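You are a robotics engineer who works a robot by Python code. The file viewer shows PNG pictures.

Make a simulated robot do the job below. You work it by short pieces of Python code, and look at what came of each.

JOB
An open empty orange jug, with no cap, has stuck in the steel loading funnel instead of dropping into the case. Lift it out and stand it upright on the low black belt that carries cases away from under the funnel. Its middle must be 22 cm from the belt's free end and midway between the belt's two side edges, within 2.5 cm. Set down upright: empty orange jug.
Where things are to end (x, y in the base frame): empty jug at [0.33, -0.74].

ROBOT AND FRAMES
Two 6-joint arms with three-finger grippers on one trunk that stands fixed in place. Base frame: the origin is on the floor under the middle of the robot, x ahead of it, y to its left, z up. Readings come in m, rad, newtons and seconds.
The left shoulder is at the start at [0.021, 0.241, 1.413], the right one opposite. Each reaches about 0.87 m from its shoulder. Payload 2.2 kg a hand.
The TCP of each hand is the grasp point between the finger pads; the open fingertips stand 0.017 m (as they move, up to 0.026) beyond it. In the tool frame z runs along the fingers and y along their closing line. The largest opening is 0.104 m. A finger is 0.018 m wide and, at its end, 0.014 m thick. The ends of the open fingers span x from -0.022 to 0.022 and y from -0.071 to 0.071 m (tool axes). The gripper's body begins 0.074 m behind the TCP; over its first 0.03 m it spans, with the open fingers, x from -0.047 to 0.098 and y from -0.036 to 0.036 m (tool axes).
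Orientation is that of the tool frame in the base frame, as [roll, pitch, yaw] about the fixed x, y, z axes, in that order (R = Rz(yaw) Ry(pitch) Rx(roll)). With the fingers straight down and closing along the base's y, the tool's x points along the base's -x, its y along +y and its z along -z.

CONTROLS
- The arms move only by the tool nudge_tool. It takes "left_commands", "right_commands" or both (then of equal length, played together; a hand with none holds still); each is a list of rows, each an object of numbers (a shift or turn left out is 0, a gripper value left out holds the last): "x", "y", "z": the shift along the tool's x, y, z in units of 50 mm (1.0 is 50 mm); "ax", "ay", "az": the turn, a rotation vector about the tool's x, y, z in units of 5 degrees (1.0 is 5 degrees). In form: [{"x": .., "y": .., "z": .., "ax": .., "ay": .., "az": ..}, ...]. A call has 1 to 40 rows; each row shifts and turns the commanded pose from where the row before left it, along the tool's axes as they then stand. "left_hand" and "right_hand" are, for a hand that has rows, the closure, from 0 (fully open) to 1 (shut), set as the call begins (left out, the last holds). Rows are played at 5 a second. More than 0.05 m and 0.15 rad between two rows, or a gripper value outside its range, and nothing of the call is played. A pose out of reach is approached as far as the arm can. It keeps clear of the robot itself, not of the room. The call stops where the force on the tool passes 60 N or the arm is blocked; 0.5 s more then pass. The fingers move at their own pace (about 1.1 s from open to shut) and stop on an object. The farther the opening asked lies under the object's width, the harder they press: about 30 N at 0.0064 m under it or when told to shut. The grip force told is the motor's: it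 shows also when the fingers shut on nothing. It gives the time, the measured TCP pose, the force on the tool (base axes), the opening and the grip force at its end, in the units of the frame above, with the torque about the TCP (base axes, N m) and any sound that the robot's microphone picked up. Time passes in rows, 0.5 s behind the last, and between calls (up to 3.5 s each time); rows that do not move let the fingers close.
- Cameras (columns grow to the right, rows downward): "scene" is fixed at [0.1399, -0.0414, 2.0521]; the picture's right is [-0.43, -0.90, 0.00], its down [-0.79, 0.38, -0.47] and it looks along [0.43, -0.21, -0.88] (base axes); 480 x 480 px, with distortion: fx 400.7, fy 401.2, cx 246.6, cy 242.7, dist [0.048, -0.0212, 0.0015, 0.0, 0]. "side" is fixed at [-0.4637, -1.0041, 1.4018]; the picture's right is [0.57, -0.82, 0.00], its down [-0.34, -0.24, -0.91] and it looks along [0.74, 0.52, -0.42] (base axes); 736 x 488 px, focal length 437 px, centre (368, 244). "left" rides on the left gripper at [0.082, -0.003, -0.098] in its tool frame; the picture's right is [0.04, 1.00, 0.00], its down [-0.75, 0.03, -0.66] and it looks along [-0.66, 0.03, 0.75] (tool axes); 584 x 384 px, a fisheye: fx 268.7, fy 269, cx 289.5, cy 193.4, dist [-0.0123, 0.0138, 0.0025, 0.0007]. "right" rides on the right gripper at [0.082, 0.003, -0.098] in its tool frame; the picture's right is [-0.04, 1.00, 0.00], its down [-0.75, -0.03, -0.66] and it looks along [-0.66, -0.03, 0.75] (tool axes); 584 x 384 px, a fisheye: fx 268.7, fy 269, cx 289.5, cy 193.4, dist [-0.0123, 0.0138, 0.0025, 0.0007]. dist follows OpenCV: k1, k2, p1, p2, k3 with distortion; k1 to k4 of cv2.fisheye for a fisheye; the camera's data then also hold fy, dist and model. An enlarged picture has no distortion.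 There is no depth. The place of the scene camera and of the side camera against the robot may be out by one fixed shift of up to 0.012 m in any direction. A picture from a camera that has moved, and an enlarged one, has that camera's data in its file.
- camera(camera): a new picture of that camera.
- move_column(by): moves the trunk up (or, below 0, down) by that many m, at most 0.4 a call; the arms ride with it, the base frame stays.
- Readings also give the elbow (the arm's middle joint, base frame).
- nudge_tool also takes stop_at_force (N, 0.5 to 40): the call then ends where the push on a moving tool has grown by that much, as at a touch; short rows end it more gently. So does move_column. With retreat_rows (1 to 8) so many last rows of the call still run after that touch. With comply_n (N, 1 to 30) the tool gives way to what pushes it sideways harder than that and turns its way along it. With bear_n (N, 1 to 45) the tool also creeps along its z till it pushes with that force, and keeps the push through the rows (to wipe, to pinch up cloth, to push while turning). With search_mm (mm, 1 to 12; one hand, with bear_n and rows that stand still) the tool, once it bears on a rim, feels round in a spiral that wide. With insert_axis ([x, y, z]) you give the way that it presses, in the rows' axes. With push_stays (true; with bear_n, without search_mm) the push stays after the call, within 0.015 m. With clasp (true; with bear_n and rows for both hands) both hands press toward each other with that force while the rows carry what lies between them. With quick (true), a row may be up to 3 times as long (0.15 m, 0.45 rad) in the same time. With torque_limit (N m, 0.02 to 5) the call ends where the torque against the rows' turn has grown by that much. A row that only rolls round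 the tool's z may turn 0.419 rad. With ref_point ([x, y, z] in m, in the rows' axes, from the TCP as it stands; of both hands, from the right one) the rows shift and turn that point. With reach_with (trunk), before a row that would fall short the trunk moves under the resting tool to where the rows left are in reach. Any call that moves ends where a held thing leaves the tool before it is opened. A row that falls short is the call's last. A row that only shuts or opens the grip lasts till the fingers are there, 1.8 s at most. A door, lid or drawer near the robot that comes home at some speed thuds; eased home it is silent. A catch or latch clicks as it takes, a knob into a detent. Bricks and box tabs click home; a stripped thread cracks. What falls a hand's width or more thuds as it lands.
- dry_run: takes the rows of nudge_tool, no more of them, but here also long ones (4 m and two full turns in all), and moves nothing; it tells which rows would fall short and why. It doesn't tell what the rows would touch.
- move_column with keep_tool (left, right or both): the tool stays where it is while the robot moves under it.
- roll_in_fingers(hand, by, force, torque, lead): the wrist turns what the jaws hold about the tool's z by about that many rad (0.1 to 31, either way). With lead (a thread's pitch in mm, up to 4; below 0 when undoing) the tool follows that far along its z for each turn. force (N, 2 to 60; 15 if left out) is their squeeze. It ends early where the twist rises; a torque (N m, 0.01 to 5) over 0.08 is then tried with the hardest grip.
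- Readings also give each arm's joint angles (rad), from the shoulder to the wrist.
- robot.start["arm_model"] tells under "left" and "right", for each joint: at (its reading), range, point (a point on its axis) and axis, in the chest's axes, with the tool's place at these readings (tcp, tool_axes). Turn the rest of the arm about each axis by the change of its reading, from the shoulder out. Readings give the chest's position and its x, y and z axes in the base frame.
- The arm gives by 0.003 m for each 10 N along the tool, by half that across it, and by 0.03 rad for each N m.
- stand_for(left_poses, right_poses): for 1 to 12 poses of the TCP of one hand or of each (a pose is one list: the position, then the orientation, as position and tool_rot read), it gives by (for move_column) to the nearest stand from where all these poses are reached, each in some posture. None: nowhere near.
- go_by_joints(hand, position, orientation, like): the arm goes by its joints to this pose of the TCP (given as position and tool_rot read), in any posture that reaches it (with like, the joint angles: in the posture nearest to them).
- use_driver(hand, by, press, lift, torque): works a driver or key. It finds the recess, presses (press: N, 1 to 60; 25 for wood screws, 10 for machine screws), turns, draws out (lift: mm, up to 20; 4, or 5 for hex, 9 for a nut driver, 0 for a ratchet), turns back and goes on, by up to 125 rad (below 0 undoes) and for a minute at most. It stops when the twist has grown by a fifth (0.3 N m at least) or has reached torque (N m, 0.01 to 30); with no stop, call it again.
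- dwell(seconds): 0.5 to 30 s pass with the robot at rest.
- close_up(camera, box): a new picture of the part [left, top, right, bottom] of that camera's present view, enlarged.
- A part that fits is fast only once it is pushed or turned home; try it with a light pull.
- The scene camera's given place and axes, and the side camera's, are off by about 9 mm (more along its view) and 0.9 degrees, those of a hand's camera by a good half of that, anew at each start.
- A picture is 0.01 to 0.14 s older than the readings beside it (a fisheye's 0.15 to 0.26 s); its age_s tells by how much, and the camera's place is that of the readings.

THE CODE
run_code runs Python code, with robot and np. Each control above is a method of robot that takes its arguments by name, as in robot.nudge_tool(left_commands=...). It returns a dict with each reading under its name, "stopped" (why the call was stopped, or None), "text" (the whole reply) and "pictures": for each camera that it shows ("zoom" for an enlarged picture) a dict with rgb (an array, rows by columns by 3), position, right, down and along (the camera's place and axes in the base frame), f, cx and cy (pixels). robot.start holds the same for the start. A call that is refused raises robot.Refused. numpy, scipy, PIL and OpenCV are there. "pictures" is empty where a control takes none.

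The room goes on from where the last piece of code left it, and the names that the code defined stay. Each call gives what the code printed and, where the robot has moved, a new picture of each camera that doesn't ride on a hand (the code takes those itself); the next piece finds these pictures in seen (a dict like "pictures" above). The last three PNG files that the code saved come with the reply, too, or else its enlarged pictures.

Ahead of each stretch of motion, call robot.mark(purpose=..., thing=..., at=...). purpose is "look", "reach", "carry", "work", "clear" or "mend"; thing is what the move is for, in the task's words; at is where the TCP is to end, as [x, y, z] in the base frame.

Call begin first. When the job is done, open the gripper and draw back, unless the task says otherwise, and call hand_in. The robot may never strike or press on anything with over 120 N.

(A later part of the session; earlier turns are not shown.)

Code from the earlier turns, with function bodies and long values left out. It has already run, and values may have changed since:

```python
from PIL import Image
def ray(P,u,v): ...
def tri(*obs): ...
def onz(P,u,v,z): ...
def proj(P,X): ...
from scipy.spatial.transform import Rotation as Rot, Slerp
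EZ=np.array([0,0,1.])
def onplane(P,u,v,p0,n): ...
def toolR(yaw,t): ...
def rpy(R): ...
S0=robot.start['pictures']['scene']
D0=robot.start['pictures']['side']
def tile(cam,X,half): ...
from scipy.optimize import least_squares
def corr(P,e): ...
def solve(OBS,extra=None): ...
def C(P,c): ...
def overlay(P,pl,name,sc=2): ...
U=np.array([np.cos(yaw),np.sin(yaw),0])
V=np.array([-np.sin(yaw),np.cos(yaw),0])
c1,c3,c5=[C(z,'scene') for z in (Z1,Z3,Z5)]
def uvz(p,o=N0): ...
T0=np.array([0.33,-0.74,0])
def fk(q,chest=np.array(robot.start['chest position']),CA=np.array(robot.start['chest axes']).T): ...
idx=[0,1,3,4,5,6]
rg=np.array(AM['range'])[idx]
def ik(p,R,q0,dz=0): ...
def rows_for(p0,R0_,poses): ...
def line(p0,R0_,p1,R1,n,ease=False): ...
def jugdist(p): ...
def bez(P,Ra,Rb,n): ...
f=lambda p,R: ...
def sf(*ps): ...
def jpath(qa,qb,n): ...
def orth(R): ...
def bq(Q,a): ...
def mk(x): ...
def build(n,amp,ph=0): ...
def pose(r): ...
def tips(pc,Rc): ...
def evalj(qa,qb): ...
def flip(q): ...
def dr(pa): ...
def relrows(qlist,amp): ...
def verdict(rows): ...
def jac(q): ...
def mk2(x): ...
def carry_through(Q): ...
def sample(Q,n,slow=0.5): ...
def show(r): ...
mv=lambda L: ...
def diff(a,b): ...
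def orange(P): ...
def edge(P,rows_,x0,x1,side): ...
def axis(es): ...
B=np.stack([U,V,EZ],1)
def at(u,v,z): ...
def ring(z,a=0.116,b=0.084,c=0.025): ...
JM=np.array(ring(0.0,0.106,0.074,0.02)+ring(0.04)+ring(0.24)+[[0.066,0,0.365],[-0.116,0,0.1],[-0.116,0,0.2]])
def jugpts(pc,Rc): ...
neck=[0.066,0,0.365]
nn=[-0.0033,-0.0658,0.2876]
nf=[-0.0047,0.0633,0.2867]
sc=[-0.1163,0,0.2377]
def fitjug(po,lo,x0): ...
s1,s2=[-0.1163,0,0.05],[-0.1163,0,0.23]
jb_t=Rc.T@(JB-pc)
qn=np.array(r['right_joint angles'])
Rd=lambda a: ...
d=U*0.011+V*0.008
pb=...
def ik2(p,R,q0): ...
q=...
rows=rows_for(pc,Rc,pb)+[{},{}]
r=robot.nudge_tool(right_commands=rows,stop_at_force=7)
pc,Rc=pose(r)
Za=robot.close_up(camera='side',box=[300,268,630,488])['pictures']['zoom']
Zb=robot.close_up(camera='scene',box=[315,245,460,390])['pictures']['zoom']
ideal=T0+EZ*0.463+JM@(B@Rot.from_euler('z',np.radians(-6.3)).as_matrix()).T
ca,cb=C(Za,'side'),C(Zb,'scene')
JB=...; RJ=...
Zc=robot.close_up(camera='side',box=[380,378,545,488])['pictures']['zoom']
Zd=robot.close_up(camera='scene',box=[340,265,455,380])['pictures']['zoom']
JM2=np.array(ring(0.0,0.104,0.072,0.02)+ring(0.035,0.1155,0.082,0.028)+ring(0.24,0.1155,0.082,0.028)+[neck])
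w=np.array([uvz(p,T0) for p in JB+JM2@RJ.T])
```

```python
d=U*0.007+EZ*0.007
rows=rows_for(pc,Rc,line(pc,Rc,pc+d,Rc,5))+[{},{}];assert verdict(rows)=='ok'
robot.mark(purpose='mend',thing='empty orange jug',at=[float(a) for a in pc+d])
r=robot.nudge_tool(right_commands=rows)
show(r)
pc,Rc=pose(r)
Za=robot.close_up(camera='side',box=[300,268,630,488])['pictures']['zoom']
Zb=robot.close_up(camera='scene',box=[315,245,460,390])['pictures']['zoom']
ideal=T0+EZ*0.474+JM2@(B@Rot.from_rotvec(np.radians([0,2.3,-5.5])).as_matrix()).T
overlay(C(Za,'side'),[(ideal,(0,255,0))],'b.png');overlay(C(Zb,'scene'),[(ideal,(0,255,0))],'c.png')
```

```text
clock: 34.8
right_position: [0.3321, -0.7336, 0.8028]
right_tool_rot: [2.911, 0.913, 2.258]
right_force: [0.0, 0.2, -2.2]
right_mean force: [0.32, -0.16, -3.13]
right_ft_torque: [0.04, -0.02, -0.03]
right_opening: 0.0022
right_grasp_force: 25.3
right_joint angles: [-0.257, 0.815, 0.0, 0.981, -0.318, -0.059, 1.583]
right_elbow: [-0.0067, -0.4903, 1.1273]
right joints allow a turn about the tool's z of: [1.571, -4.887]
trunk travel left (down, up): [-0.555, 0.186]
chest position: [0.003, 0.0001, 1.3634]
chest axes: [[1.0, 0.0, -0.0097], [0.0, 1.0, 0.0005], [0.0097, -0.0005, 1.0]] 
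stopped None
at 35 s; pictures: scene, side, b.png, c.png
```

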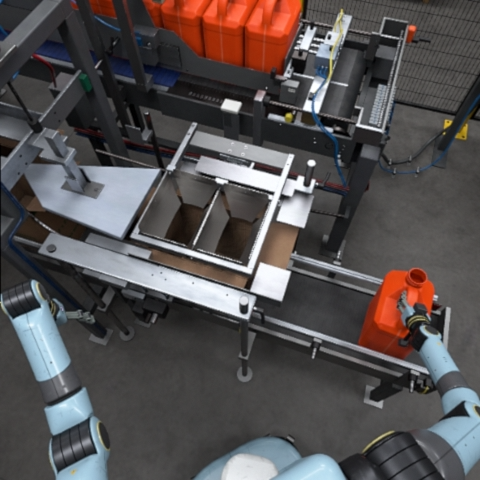

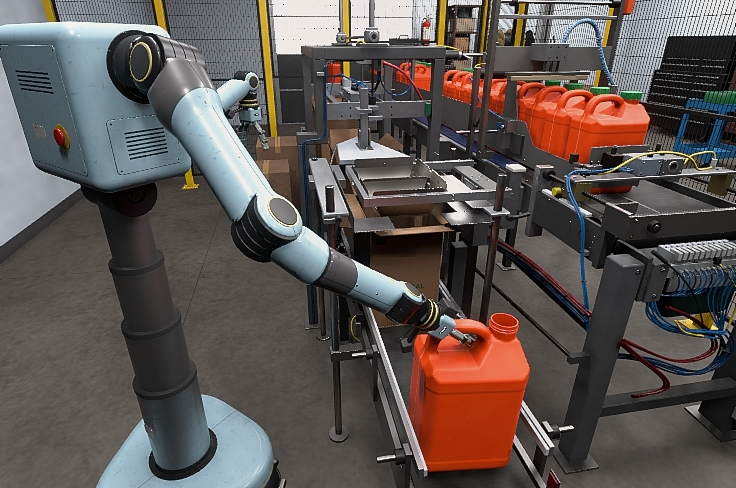

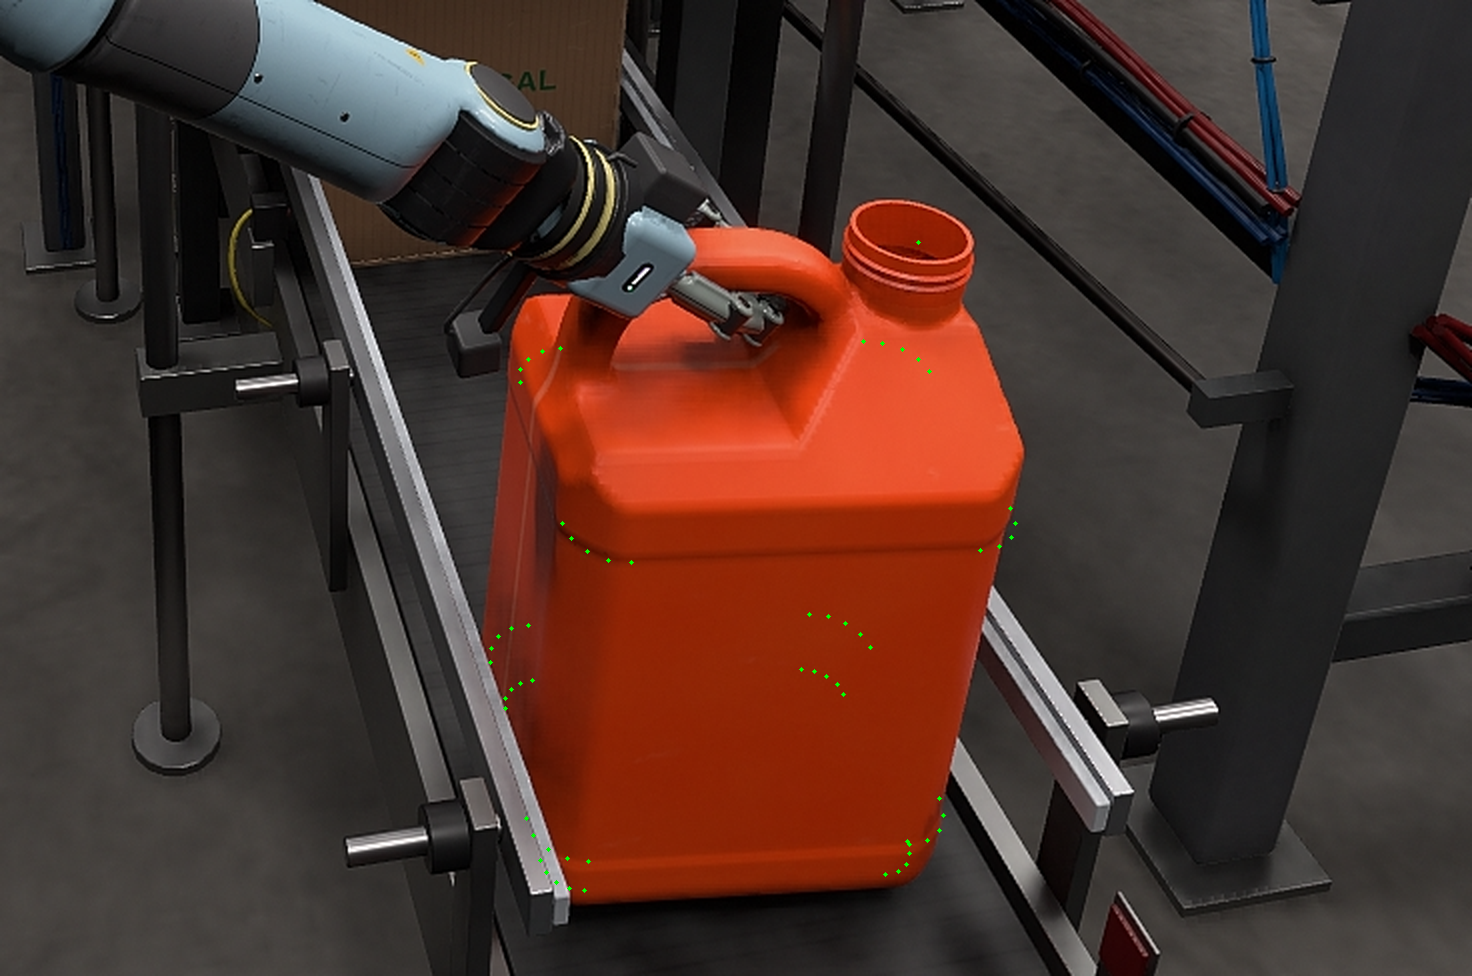

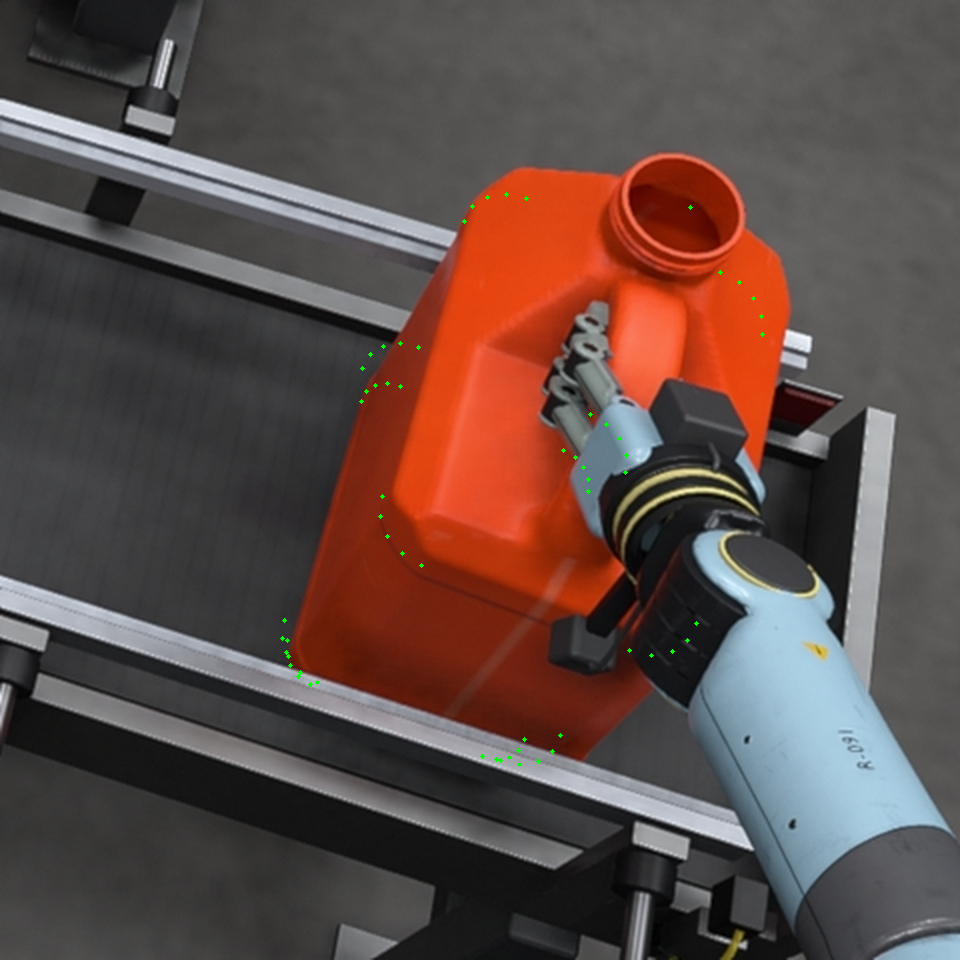

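```python
ca,cb=C(Za,'side'),C(Zb,'scene')
JB,RJ=fitjug([(cb,neck,(685,207)),(ca,neck,(911,234)),(cb,nf,(476,343)),(ca,nn,(798,449)),(cb,sc,(526,616)),(ca,sc,(535,455))],[(cb,s1,s2,(460,700)),(ca,s1,s2,(508,640))],pc+Rc@jb_t)
Zc=robot.close_up(camera='side',box=[300,268,630,488])['pictures']['zoom']
Zd=robot.close_up(camera='scene',box=[315,245,460,390])['pictures']['zoom']
overlay(C(Zc,'side'),[(JB+JM2@RJ.T,(0,255,0))],'b.png');overlay(C(Zd,'scene'),[(JB+JM2@RJ.T,(0,255,0))],'c.png')
Rd=lambda a:orth(Rot.from_rotvec(V*np.radians(a)).as_matrix()@Rc)
steps=[(0,0.003,0,0),(0,0.007,-0.001,0.2),(0,0.009,-0.003,0.5),(0,0.009,-0.006,1),(-0.002,0.008,-0.009,1.5),(-0.005,0.005,-0.012,2),(-0.009,0.002,-0.015,2.5)]
pb=[(pc+B@np.array(s[:3]),Rd(s[3])) for s in steps]
q=np.array(r['right_joint angles'])
for p,R in pb:q,e=ik2(p,R,q);print(np.round(q,2),round(e,4))
```

```text
res [-1.9 -0.   0.1  1.2  2.2  1.6  0.4 -0.2  0.2  0.1 -1.3 -1.9  0.8 -1.7] bottom [-0.0078 -0.0127  0.4759] rot [-2.7054  3.1344 -5.4183]
[-0.25  0.81  0.    0.98 -0.3  -0.06  1.56] 0.0
[-0.24  0.81  0.    0.98 -0.2  -0.07  1.46] 0.0
[-0.23  0.8   0.    0.98 -0.11 -0.07  1.35] 0.0
[-0.22  0.8   0.    0.96  0.06 -0.06  1.18] 0.0
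[-0.22  0.79  0.    0.95  0.17 -0.06  1.07] 0.0
[-0.23  0.79  0.    0.95  0.27 -0.06  0.97] 0.0
[-0.24  0.79  0.    0.95  0.34 -0.06  0.9 ] 0.0
at 35 s; pictures: b.png, c.png
```

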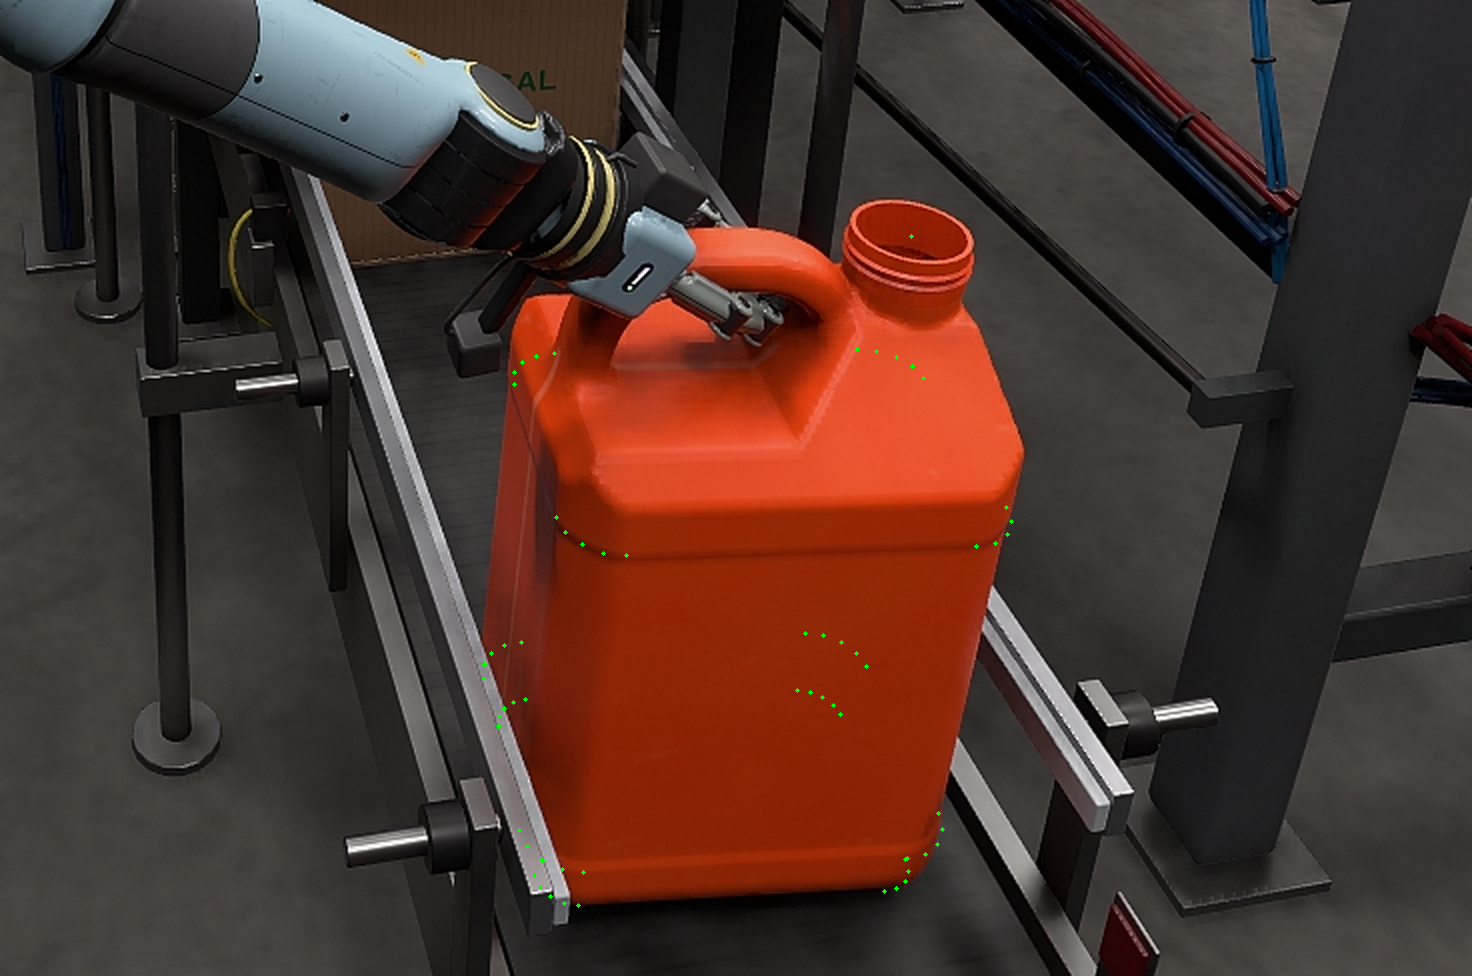

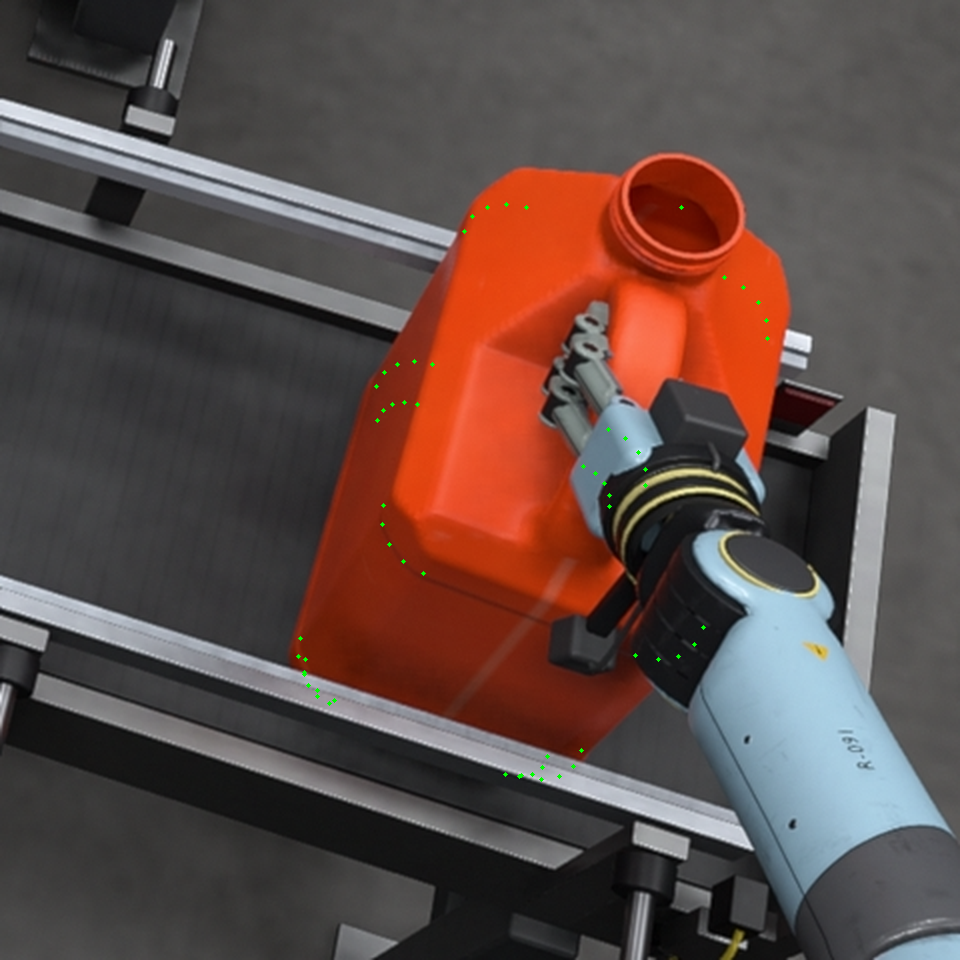

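```python
steps=[(0.001,0.002,0,0),(0.002,0.005,0,0),(0.003,0.008,0,0),(0.004,0.009,-0.001,0.1),(0.004,0.009,-0.003,0.3),(0.004,0.009,-0.006,0.7),(0.002,0.008,-0.009,1.1),(-0.002,0.005,-0.012,1.5),(-0.006,0.002,-0.015,1.9)]
pb=[(pc+B@np.array(s[:3]),Rd(s[3])) for s in steps]
rows=rows_for(pc,Rc,pb)+[{},{}];assert verdict(rows)=='ok'
robot.mark(purpose='carry',thing='empty orange jug',at=[float(a) for a in pb[-1][0]])
r=robot.nudge_tool(right_commands=rows,stop_at_force=8)
show(r)
pc,Rc=pose(r);print(pc-pb[-1][0])
Za=robot.close_up(camera='side',box=[300,268,630,488])['pictures']['zoom']
Zb=robot.close_up(camera='scene',box=[315,245,460,390])['pictures']['zoom']
ideal=T0+EZ*0.462+JM2@(B@Rot.from_rotvec(np.radians([0,0,-5.5])).as_matrix()).T
overlay(C(Za,'side'),[(ideal,(0,255,0))],'b.png');overlay(C(Zb,'scene'),[(ideal,(0,255,0))],'c.png')
```

```text
clock: 37.5
right_position: [0.3309, -0.7251, 0.7907]
right_tool_rot: [2.913, 0.881, 2.261]
right_force: [-1.4, 0.3, 0.7]
right_ft_torque: [0.05, 0.04, -0.03]
right_opening: 0.0022
right_grasp_force: 28.2
right_joint angles: [-0.239, 0.794, 0.0, 0.96, 0.143, -0.058, 1.105]
right_elbow: [-0.007, -0.4859, 1.1236]
right joints allow a turn about the tool's z of: [2.094, -4.189]
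trunk travel left (down, up): [-0.555, 0.186]
chest position: [0.0027, 0.0006, 1.3634]
chest axes: [[1.0, 0.0001, -0.0094], [-0.0001, 1.0, 0.0001], [0.0094, -0.0001, 1.0]]
stopped in row 9 (right hand): the held thing left the tool; the commanded pose is now the measured one 
stopped stopped in row 9 (right hand): the held thing left the tool; the commanded pose is now the measured one
[0.0016 0.0028 0.0029]
at 38 s; pictures: scene, side, b.png, c.png
```

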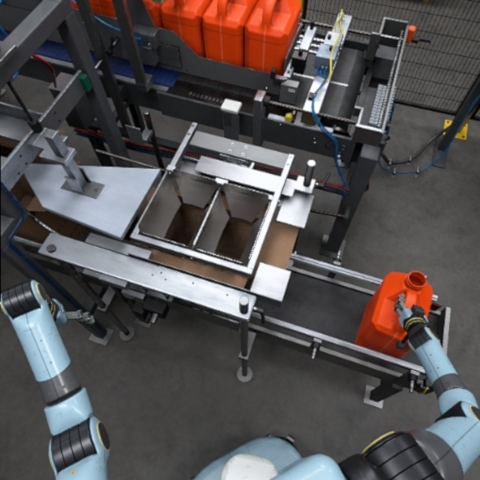

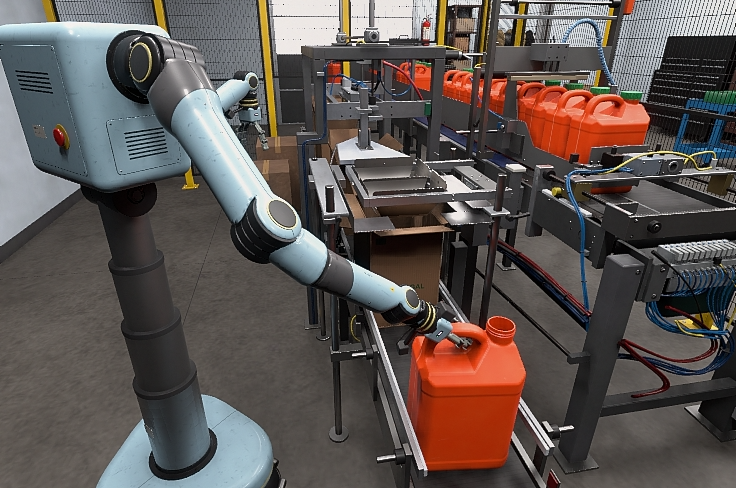

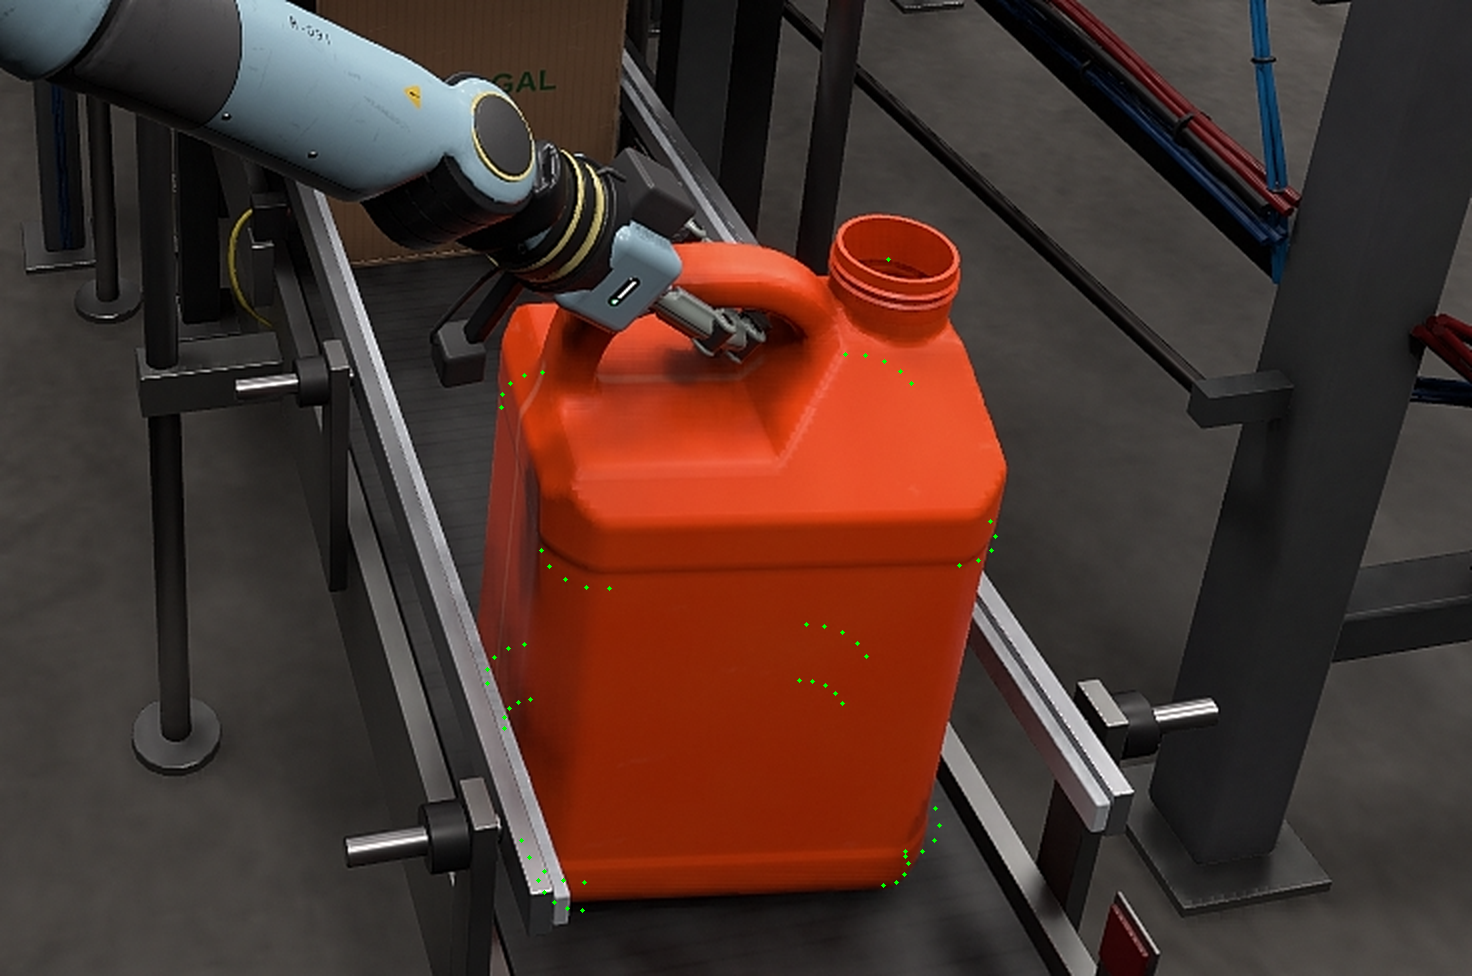

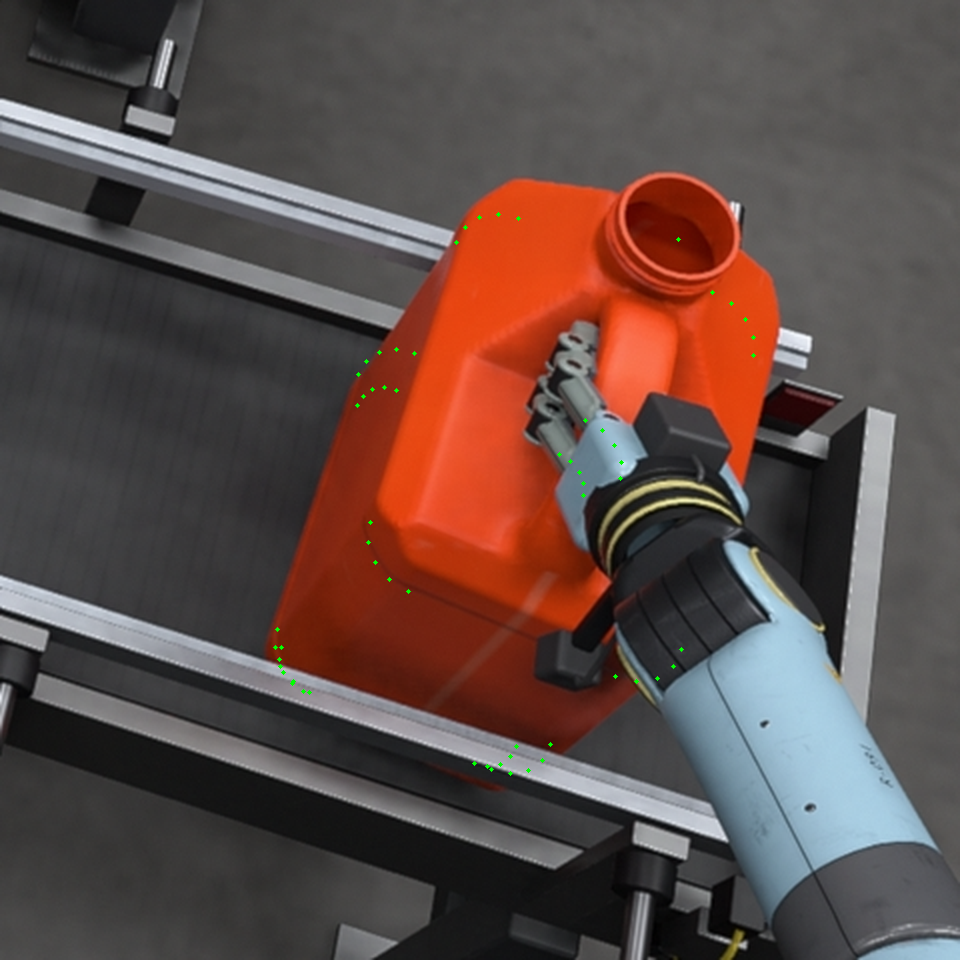

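```python
ca,cb=C(Za,'side'),C(Zb,'scene')
JB,RJ=fitjug([(cb,neck,(678,227)),(ca,neck,(897,250)),(cb,nf,(472,354)),(ca,nn,(779,463)),(cb,sc,(505,628)),(ca,sc,(521,466))],[(cb,s1,s2,(437,698)),(ca,s1,s2,(500,640))],JB)
assert np.linalg.norm((JB-T0)[:2])<0.014
END=pc+B@np.array([-0.02,0.07,0.15])
pa=bez([pc,pc-Rc[:,2]*0.05-Rc[:,0]*0.02,pc-Rc[:,2]*0.10-Rc[:,0]*0.075,END],Rc,Rc,9)
q=np.array(r['right_joint angles'])
for p,R in pa:
    q,e=ik2(p,R,q);print(uvz(p,T0),round((p-pc)@Rc[:,1],3),np.round(q,2),round(e,4));assert q[1]<1.4 and e<1e-3
rows=rows_for(pc,Rc,pa);assert verdict(rows)=='ok'
robot.mark(purpose='clear',thing='empty orange jug',at=[float(a) for a in END])
r=robot.nudge_tool(right_commands=[{}],right_hand=0.0)
show(r)
assert r['right_opening']>0.095
r=robot.nudge_tool(right_commands=rows)
show(r)
Za=robot.close_up(camera='side',box=[300,268,630,488])['pictures']['zoom']
Zb=robot.close_up(camera='scene',box=[315,245,460,390])['pictures']['zoom']
overlay(C(Za,'side'),[(ideal,(0,255,0))],'b.png');overlay(C(Zb,'scene'),[(ideal,(0,255,0))],'c.png')
R8=robot.camera(camera='right')['pictures']['right'];overlay(C(R8,'right'),[(ideal[-1:],(0,255,0))],'a.png')
```

```text
res [-0.2  0.1 -0.4  0.7 -0.4  1.6  0.4  0.8  0.5 -0.6 -0.7 -2.4 -0.1 -1.6] bottom [-0.0066 -0.0027  0.4668] rot [-1.0746  1.7849 -6.8333]
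[-0.0145  0.0095  0.7997] 0.0 [-0.29  0.82  0.    1.02 -0.04 -0.09  1.33] 0.0
[-0.0206  0.0072  0.8146] 0.0 [-0.37  0.87  0.    1.12 -0.2  -0.13  1.56] 0.0
[-0.0267  0.0054  0.8351] 0.002 [-0.47  0.94  0.    1.23 -0.29 -0.19  1.75] 0.0
[-0.0315  0.0066  0.8592] 0.007 [-0.58  1.03  0.    1.35 -0.35 -0.27  1.93] 0.0
[-0.0341  0.0132  0.8841] 0.017 [-0.69  1.15  0.    1.46 -0.38 -0.35  2.1 ] 0.0
[-0.0346  0.0267  0.9062] 0.034 [-0.78  1.27  0.    1.55 -0.38 -0.43  2.23] 0.0
[-0.0334  0.0455  0.9233] 0.055 [-0.83  1.36  0.    1.62 -0.34 -0.5   2.29] 0.0
[-0.0315  0.0655  0.9346] 0.076 [-0.8   1.38  0.    1.66 -0.25 -0.54  2.21] 0.0
[-0.0299  0.0812  0.9407] 0.092 [-0.74  1.35  0.    1.69 -0.16 -0.56  2.07] 0.0
clock: 39.0
right_position: [0.331, -0.7264, 0.7915]
right_tool_rot: [2.913, 0.88, 2.262]
right_force: [0.4, 2.8, 4.1]
right_mean force: [-0.77, 2.13, 2.99]
right_ft_torque: [0.02, 0.13, -0.08]
right_opening: 0.1041
right_grasp_force: 0.0
right_joint angles: [-0.237, 0.796, 0.0, 0.96, 0.22, -0.061, 1.028]
right_elbow: [-0.007, -0.4859, 1.1236]
right joints allow a turn about the tool's z of: [2.094, -4.189]
trunk travel left (down, up): [-0.555, 0.186]
chest position: [0.0023, -0.0004, 1.364]
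chest axes: [[1.0, 0.0, -0.0094], [0.0, 1.0, -0.0004], [0.0094, 0.0004, 1.0]] 
stopped None
clock: 41.3
right_position: [0.3647, -0.6616, 0.9385]
right_tool_rot: [2.915, 0.88, 2.262]
right_force: [0.6, 0.5, -0.6]
right_ft_torque: [-0.04, 0.02, 0.02]
right_opening: 0.1041
right_grasp_force: 0.2
right_joint angles: [-0.737, 1.342, 0.0, 1.689, -0.157, -0.567, 2.068]
right_elbow: [-0.0073, -0.5777, 1.286]
right joints allow a turn about the tool's z of: [0.873, -5.061]
trunk travel left (down, up): [-0.555, 0.186]
chest position: [0.0031, -0.0004, 1.3625]
chest axes: [[1.0, 0.0, -0.0096], [0.0, 1.0, 0.0002], [0.0096, -0.0002, 1.0]] 
stopped None
at 41 s; pictures: scene, side, b.png, c.png, a.png
```

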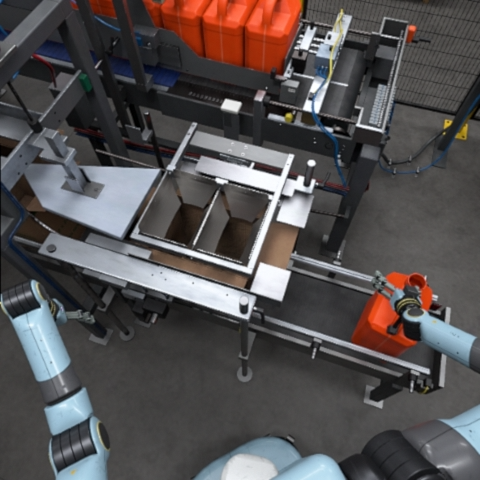

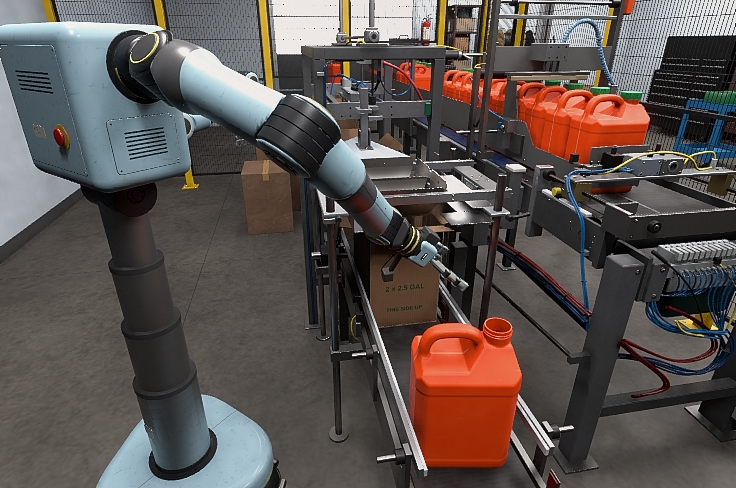

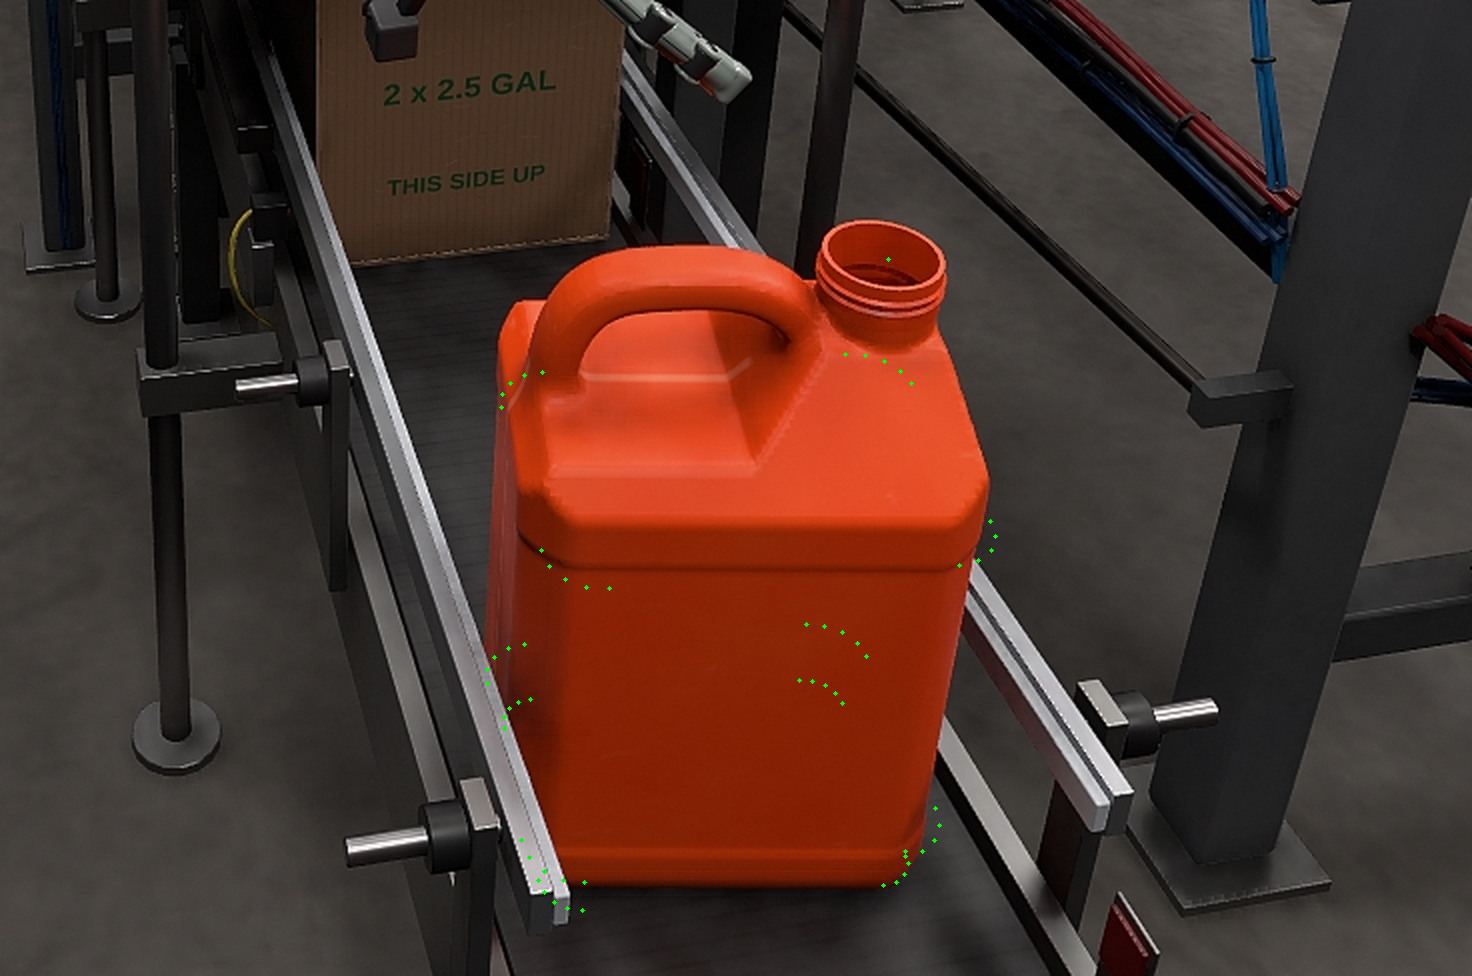

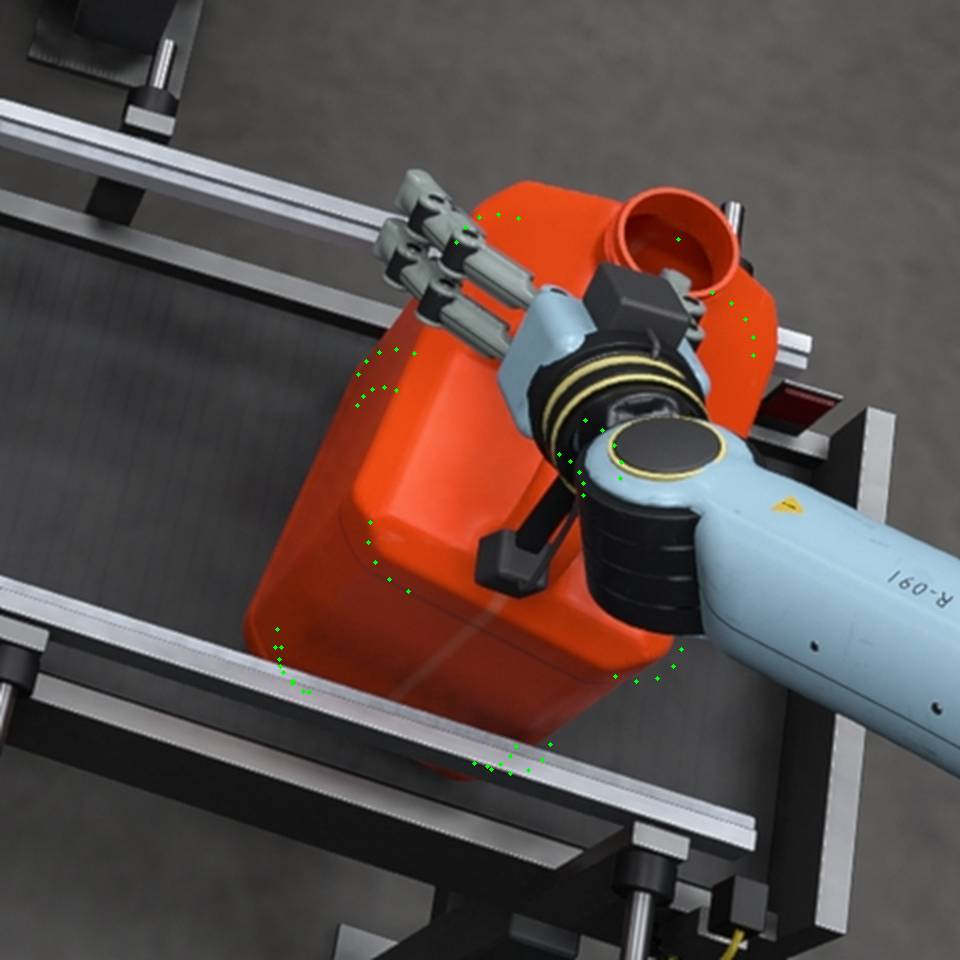

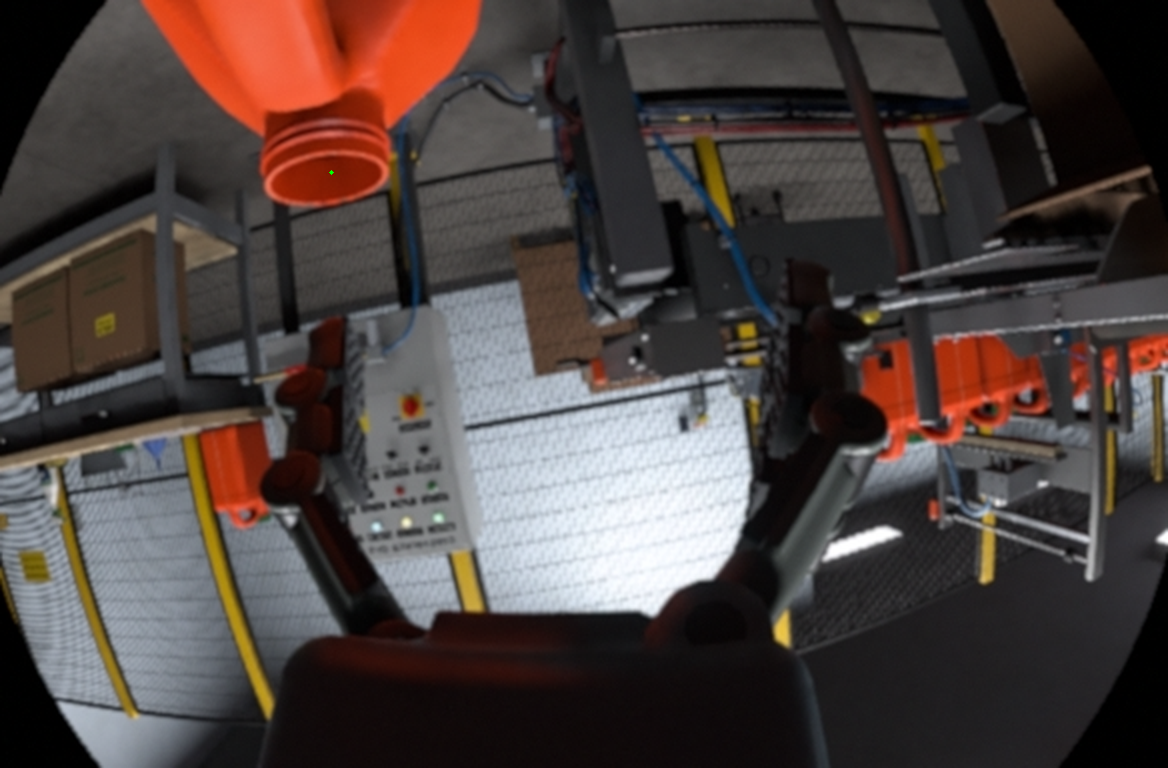

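```python
ca,cb=C(Za,'side'),C(Zb,'scene')
JB,RJ=fitjug([(cb,neck,(678,241)),(ca,neck,(883,256)),(ca,nf,(709,312)),(ca,nn,(757,468)),(cb,sc,(470,630)),(C(R8,'right'),neck,(326,177))],[(cb,s1,s2,(405,686)),(ca,s1,s2,(493,620))],JB)
mid=JB+RJ[:,2]*0.18;print('middle',mid,uvz(mid,T0),'off',np.linalg.norm((mid-T0)[:2]))
print('belt end',[uvz(onz(c3,u/2,v/2,JB[2]),T0) for u,v in [(791,480),(773,660)]])
r=robot.dwell(seconds=1.0)
Zc=robot.close_up(camera='side',box=[300,268,630,488])['pictures']['zoom']
overlay(C(Zc,'side'),[(JB+JM2@RJ.T,(0,255,0))],'b.png')
d=np.zeros((488,1216,3),np.uint8);d[:480,:480]=diff(S0['rgb'],robot.camera(camera='scene')['pictures']['scene']['rgb']);d[:,480:]=diff(D0['rgb'],robot.camera(camera='side')['pictures']['side']['rgb'])
Image.fromarray(d).save('a.png');print(r['text'])
```

```text
res [ 1.   1.2  0.5  1.2 -1.1 -2.6 -1.5 -0.7  1.4 -2.6  0.5 -2.4 -1.  -1.4] bottom [-0.0049  0.0058  0.4637] rot [ -0.1592   0.4939 -11.8582]
middle [ 0.332  -0.7333  0.6437] [-0.0033  0.0061  0.6437] off 0.00697143090472964
belt end [array([ 0.1213, -0.2128,  0.4637]), array([-0.0685, -0.2147,  0.4637])]
clock: 42.3
left_position: [0.614, 0.2401, 1.0719]
left_tool_rot: [3.141, 0.001, -3.141]
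left_force: [0.5, -0.2, -0.5]
left_mean force: [0.11, 0.05, 0.21]
left_ft_torque: [0.0, -0.02, 0.02]
left_opening: 0.1041
left_grasp_force: 0.2
left_joint angles: [0.929, -0.002, 0.0, 1.086, -0.002, -2.005, 0.0]
left_elbow: [0.3129, 0.24, 1.1793]
right_position: [0.3646, -0.6617, 0.9384]
right_tool_rot: [2.913, 0.88, 2.262]
right_force: [0.3, 0.7, -0.1]
right_mean force: [-0.05, -0.14, -0.17]
right_ft_torque: [-0.04, -0.01, 0.01]
right_opening: 0.1041
right_grasp_force: 0.1
right_joint angles: [-0.737, 1.342, 0.0, 1.688, -0.161, -0.565, 2.07]
right_elbow: [-0.0095, -0.573, 1.285]
trunk travel left (down, up): [-0.555, 0.186]
chest position: [0.0031, -0.0004, 1.3625]
chest axes: [[1.0, 0.0, -0.0096], [0.0, 1.0, 0.0002], [0.0096, -0.0002, 1.0]]
at 42 s; pictures: scene, side, b.png, a.png
```

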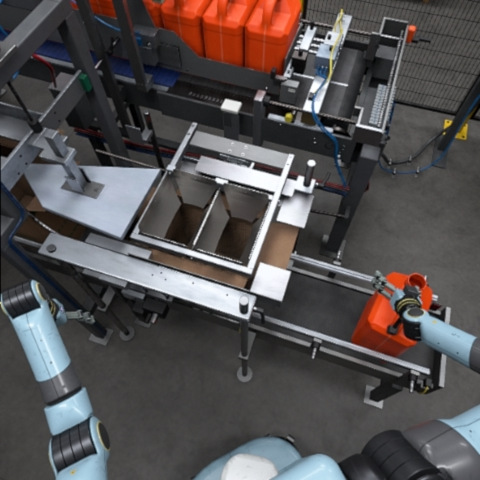

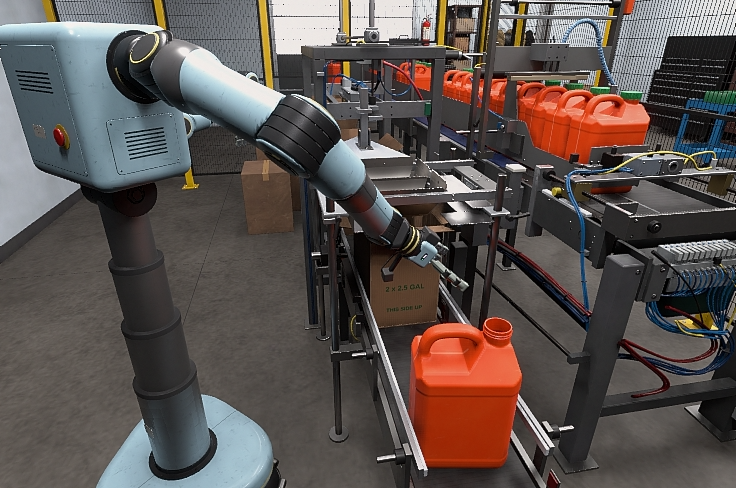

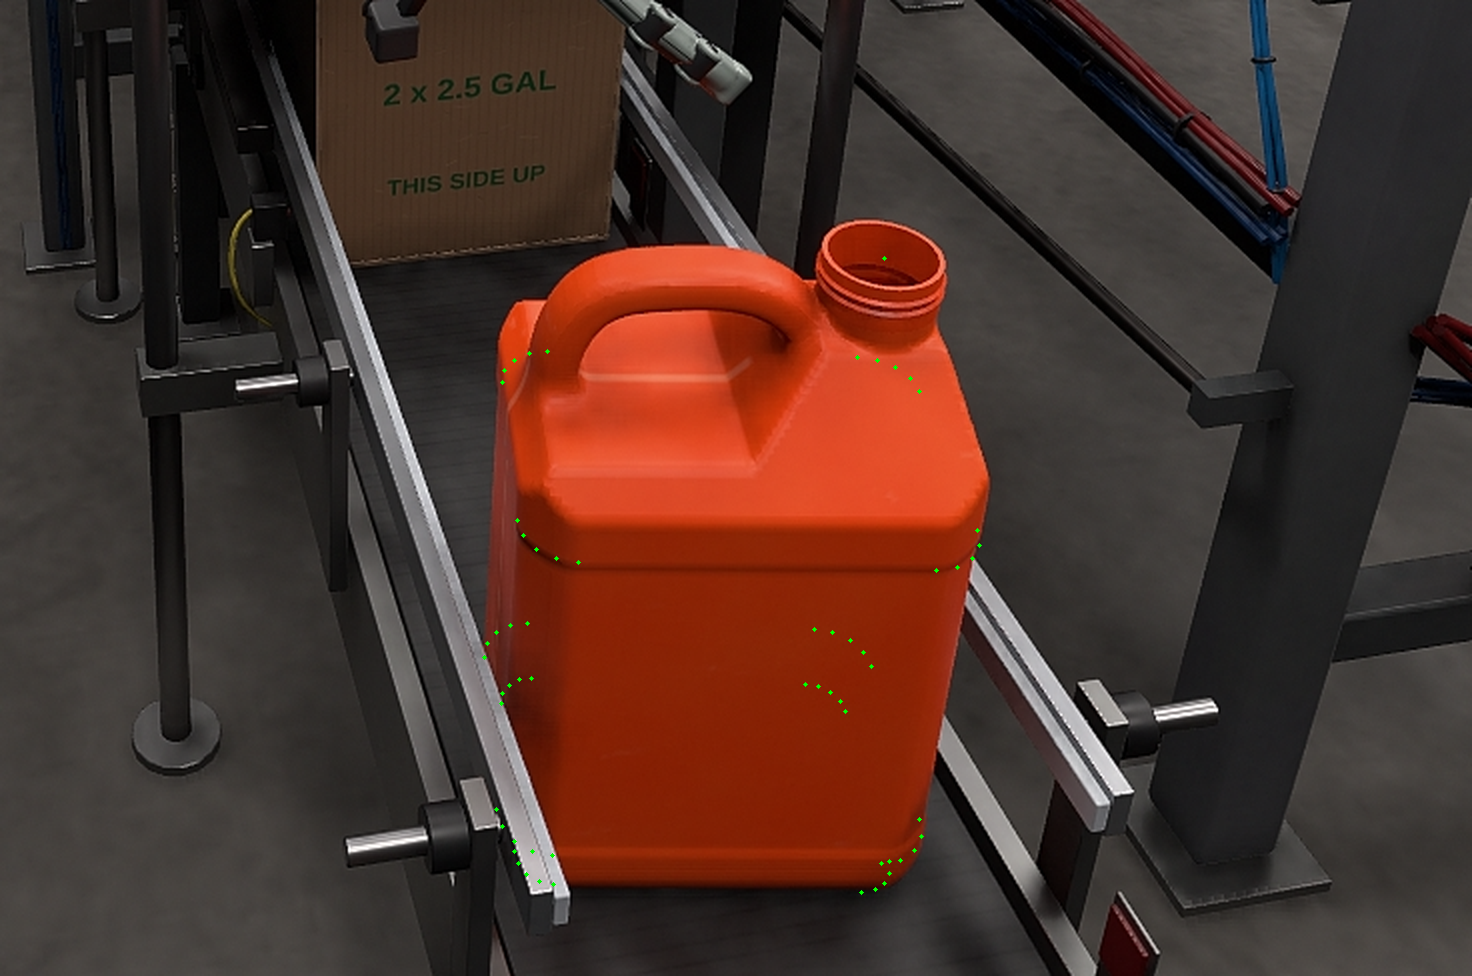

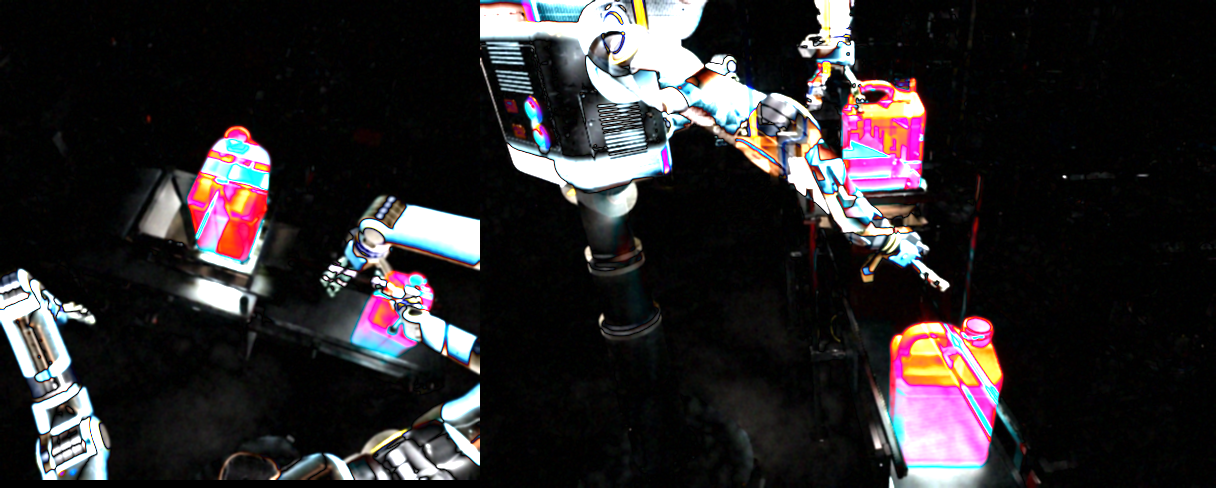

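Request:
hand_in()

```text
Handed in.
```

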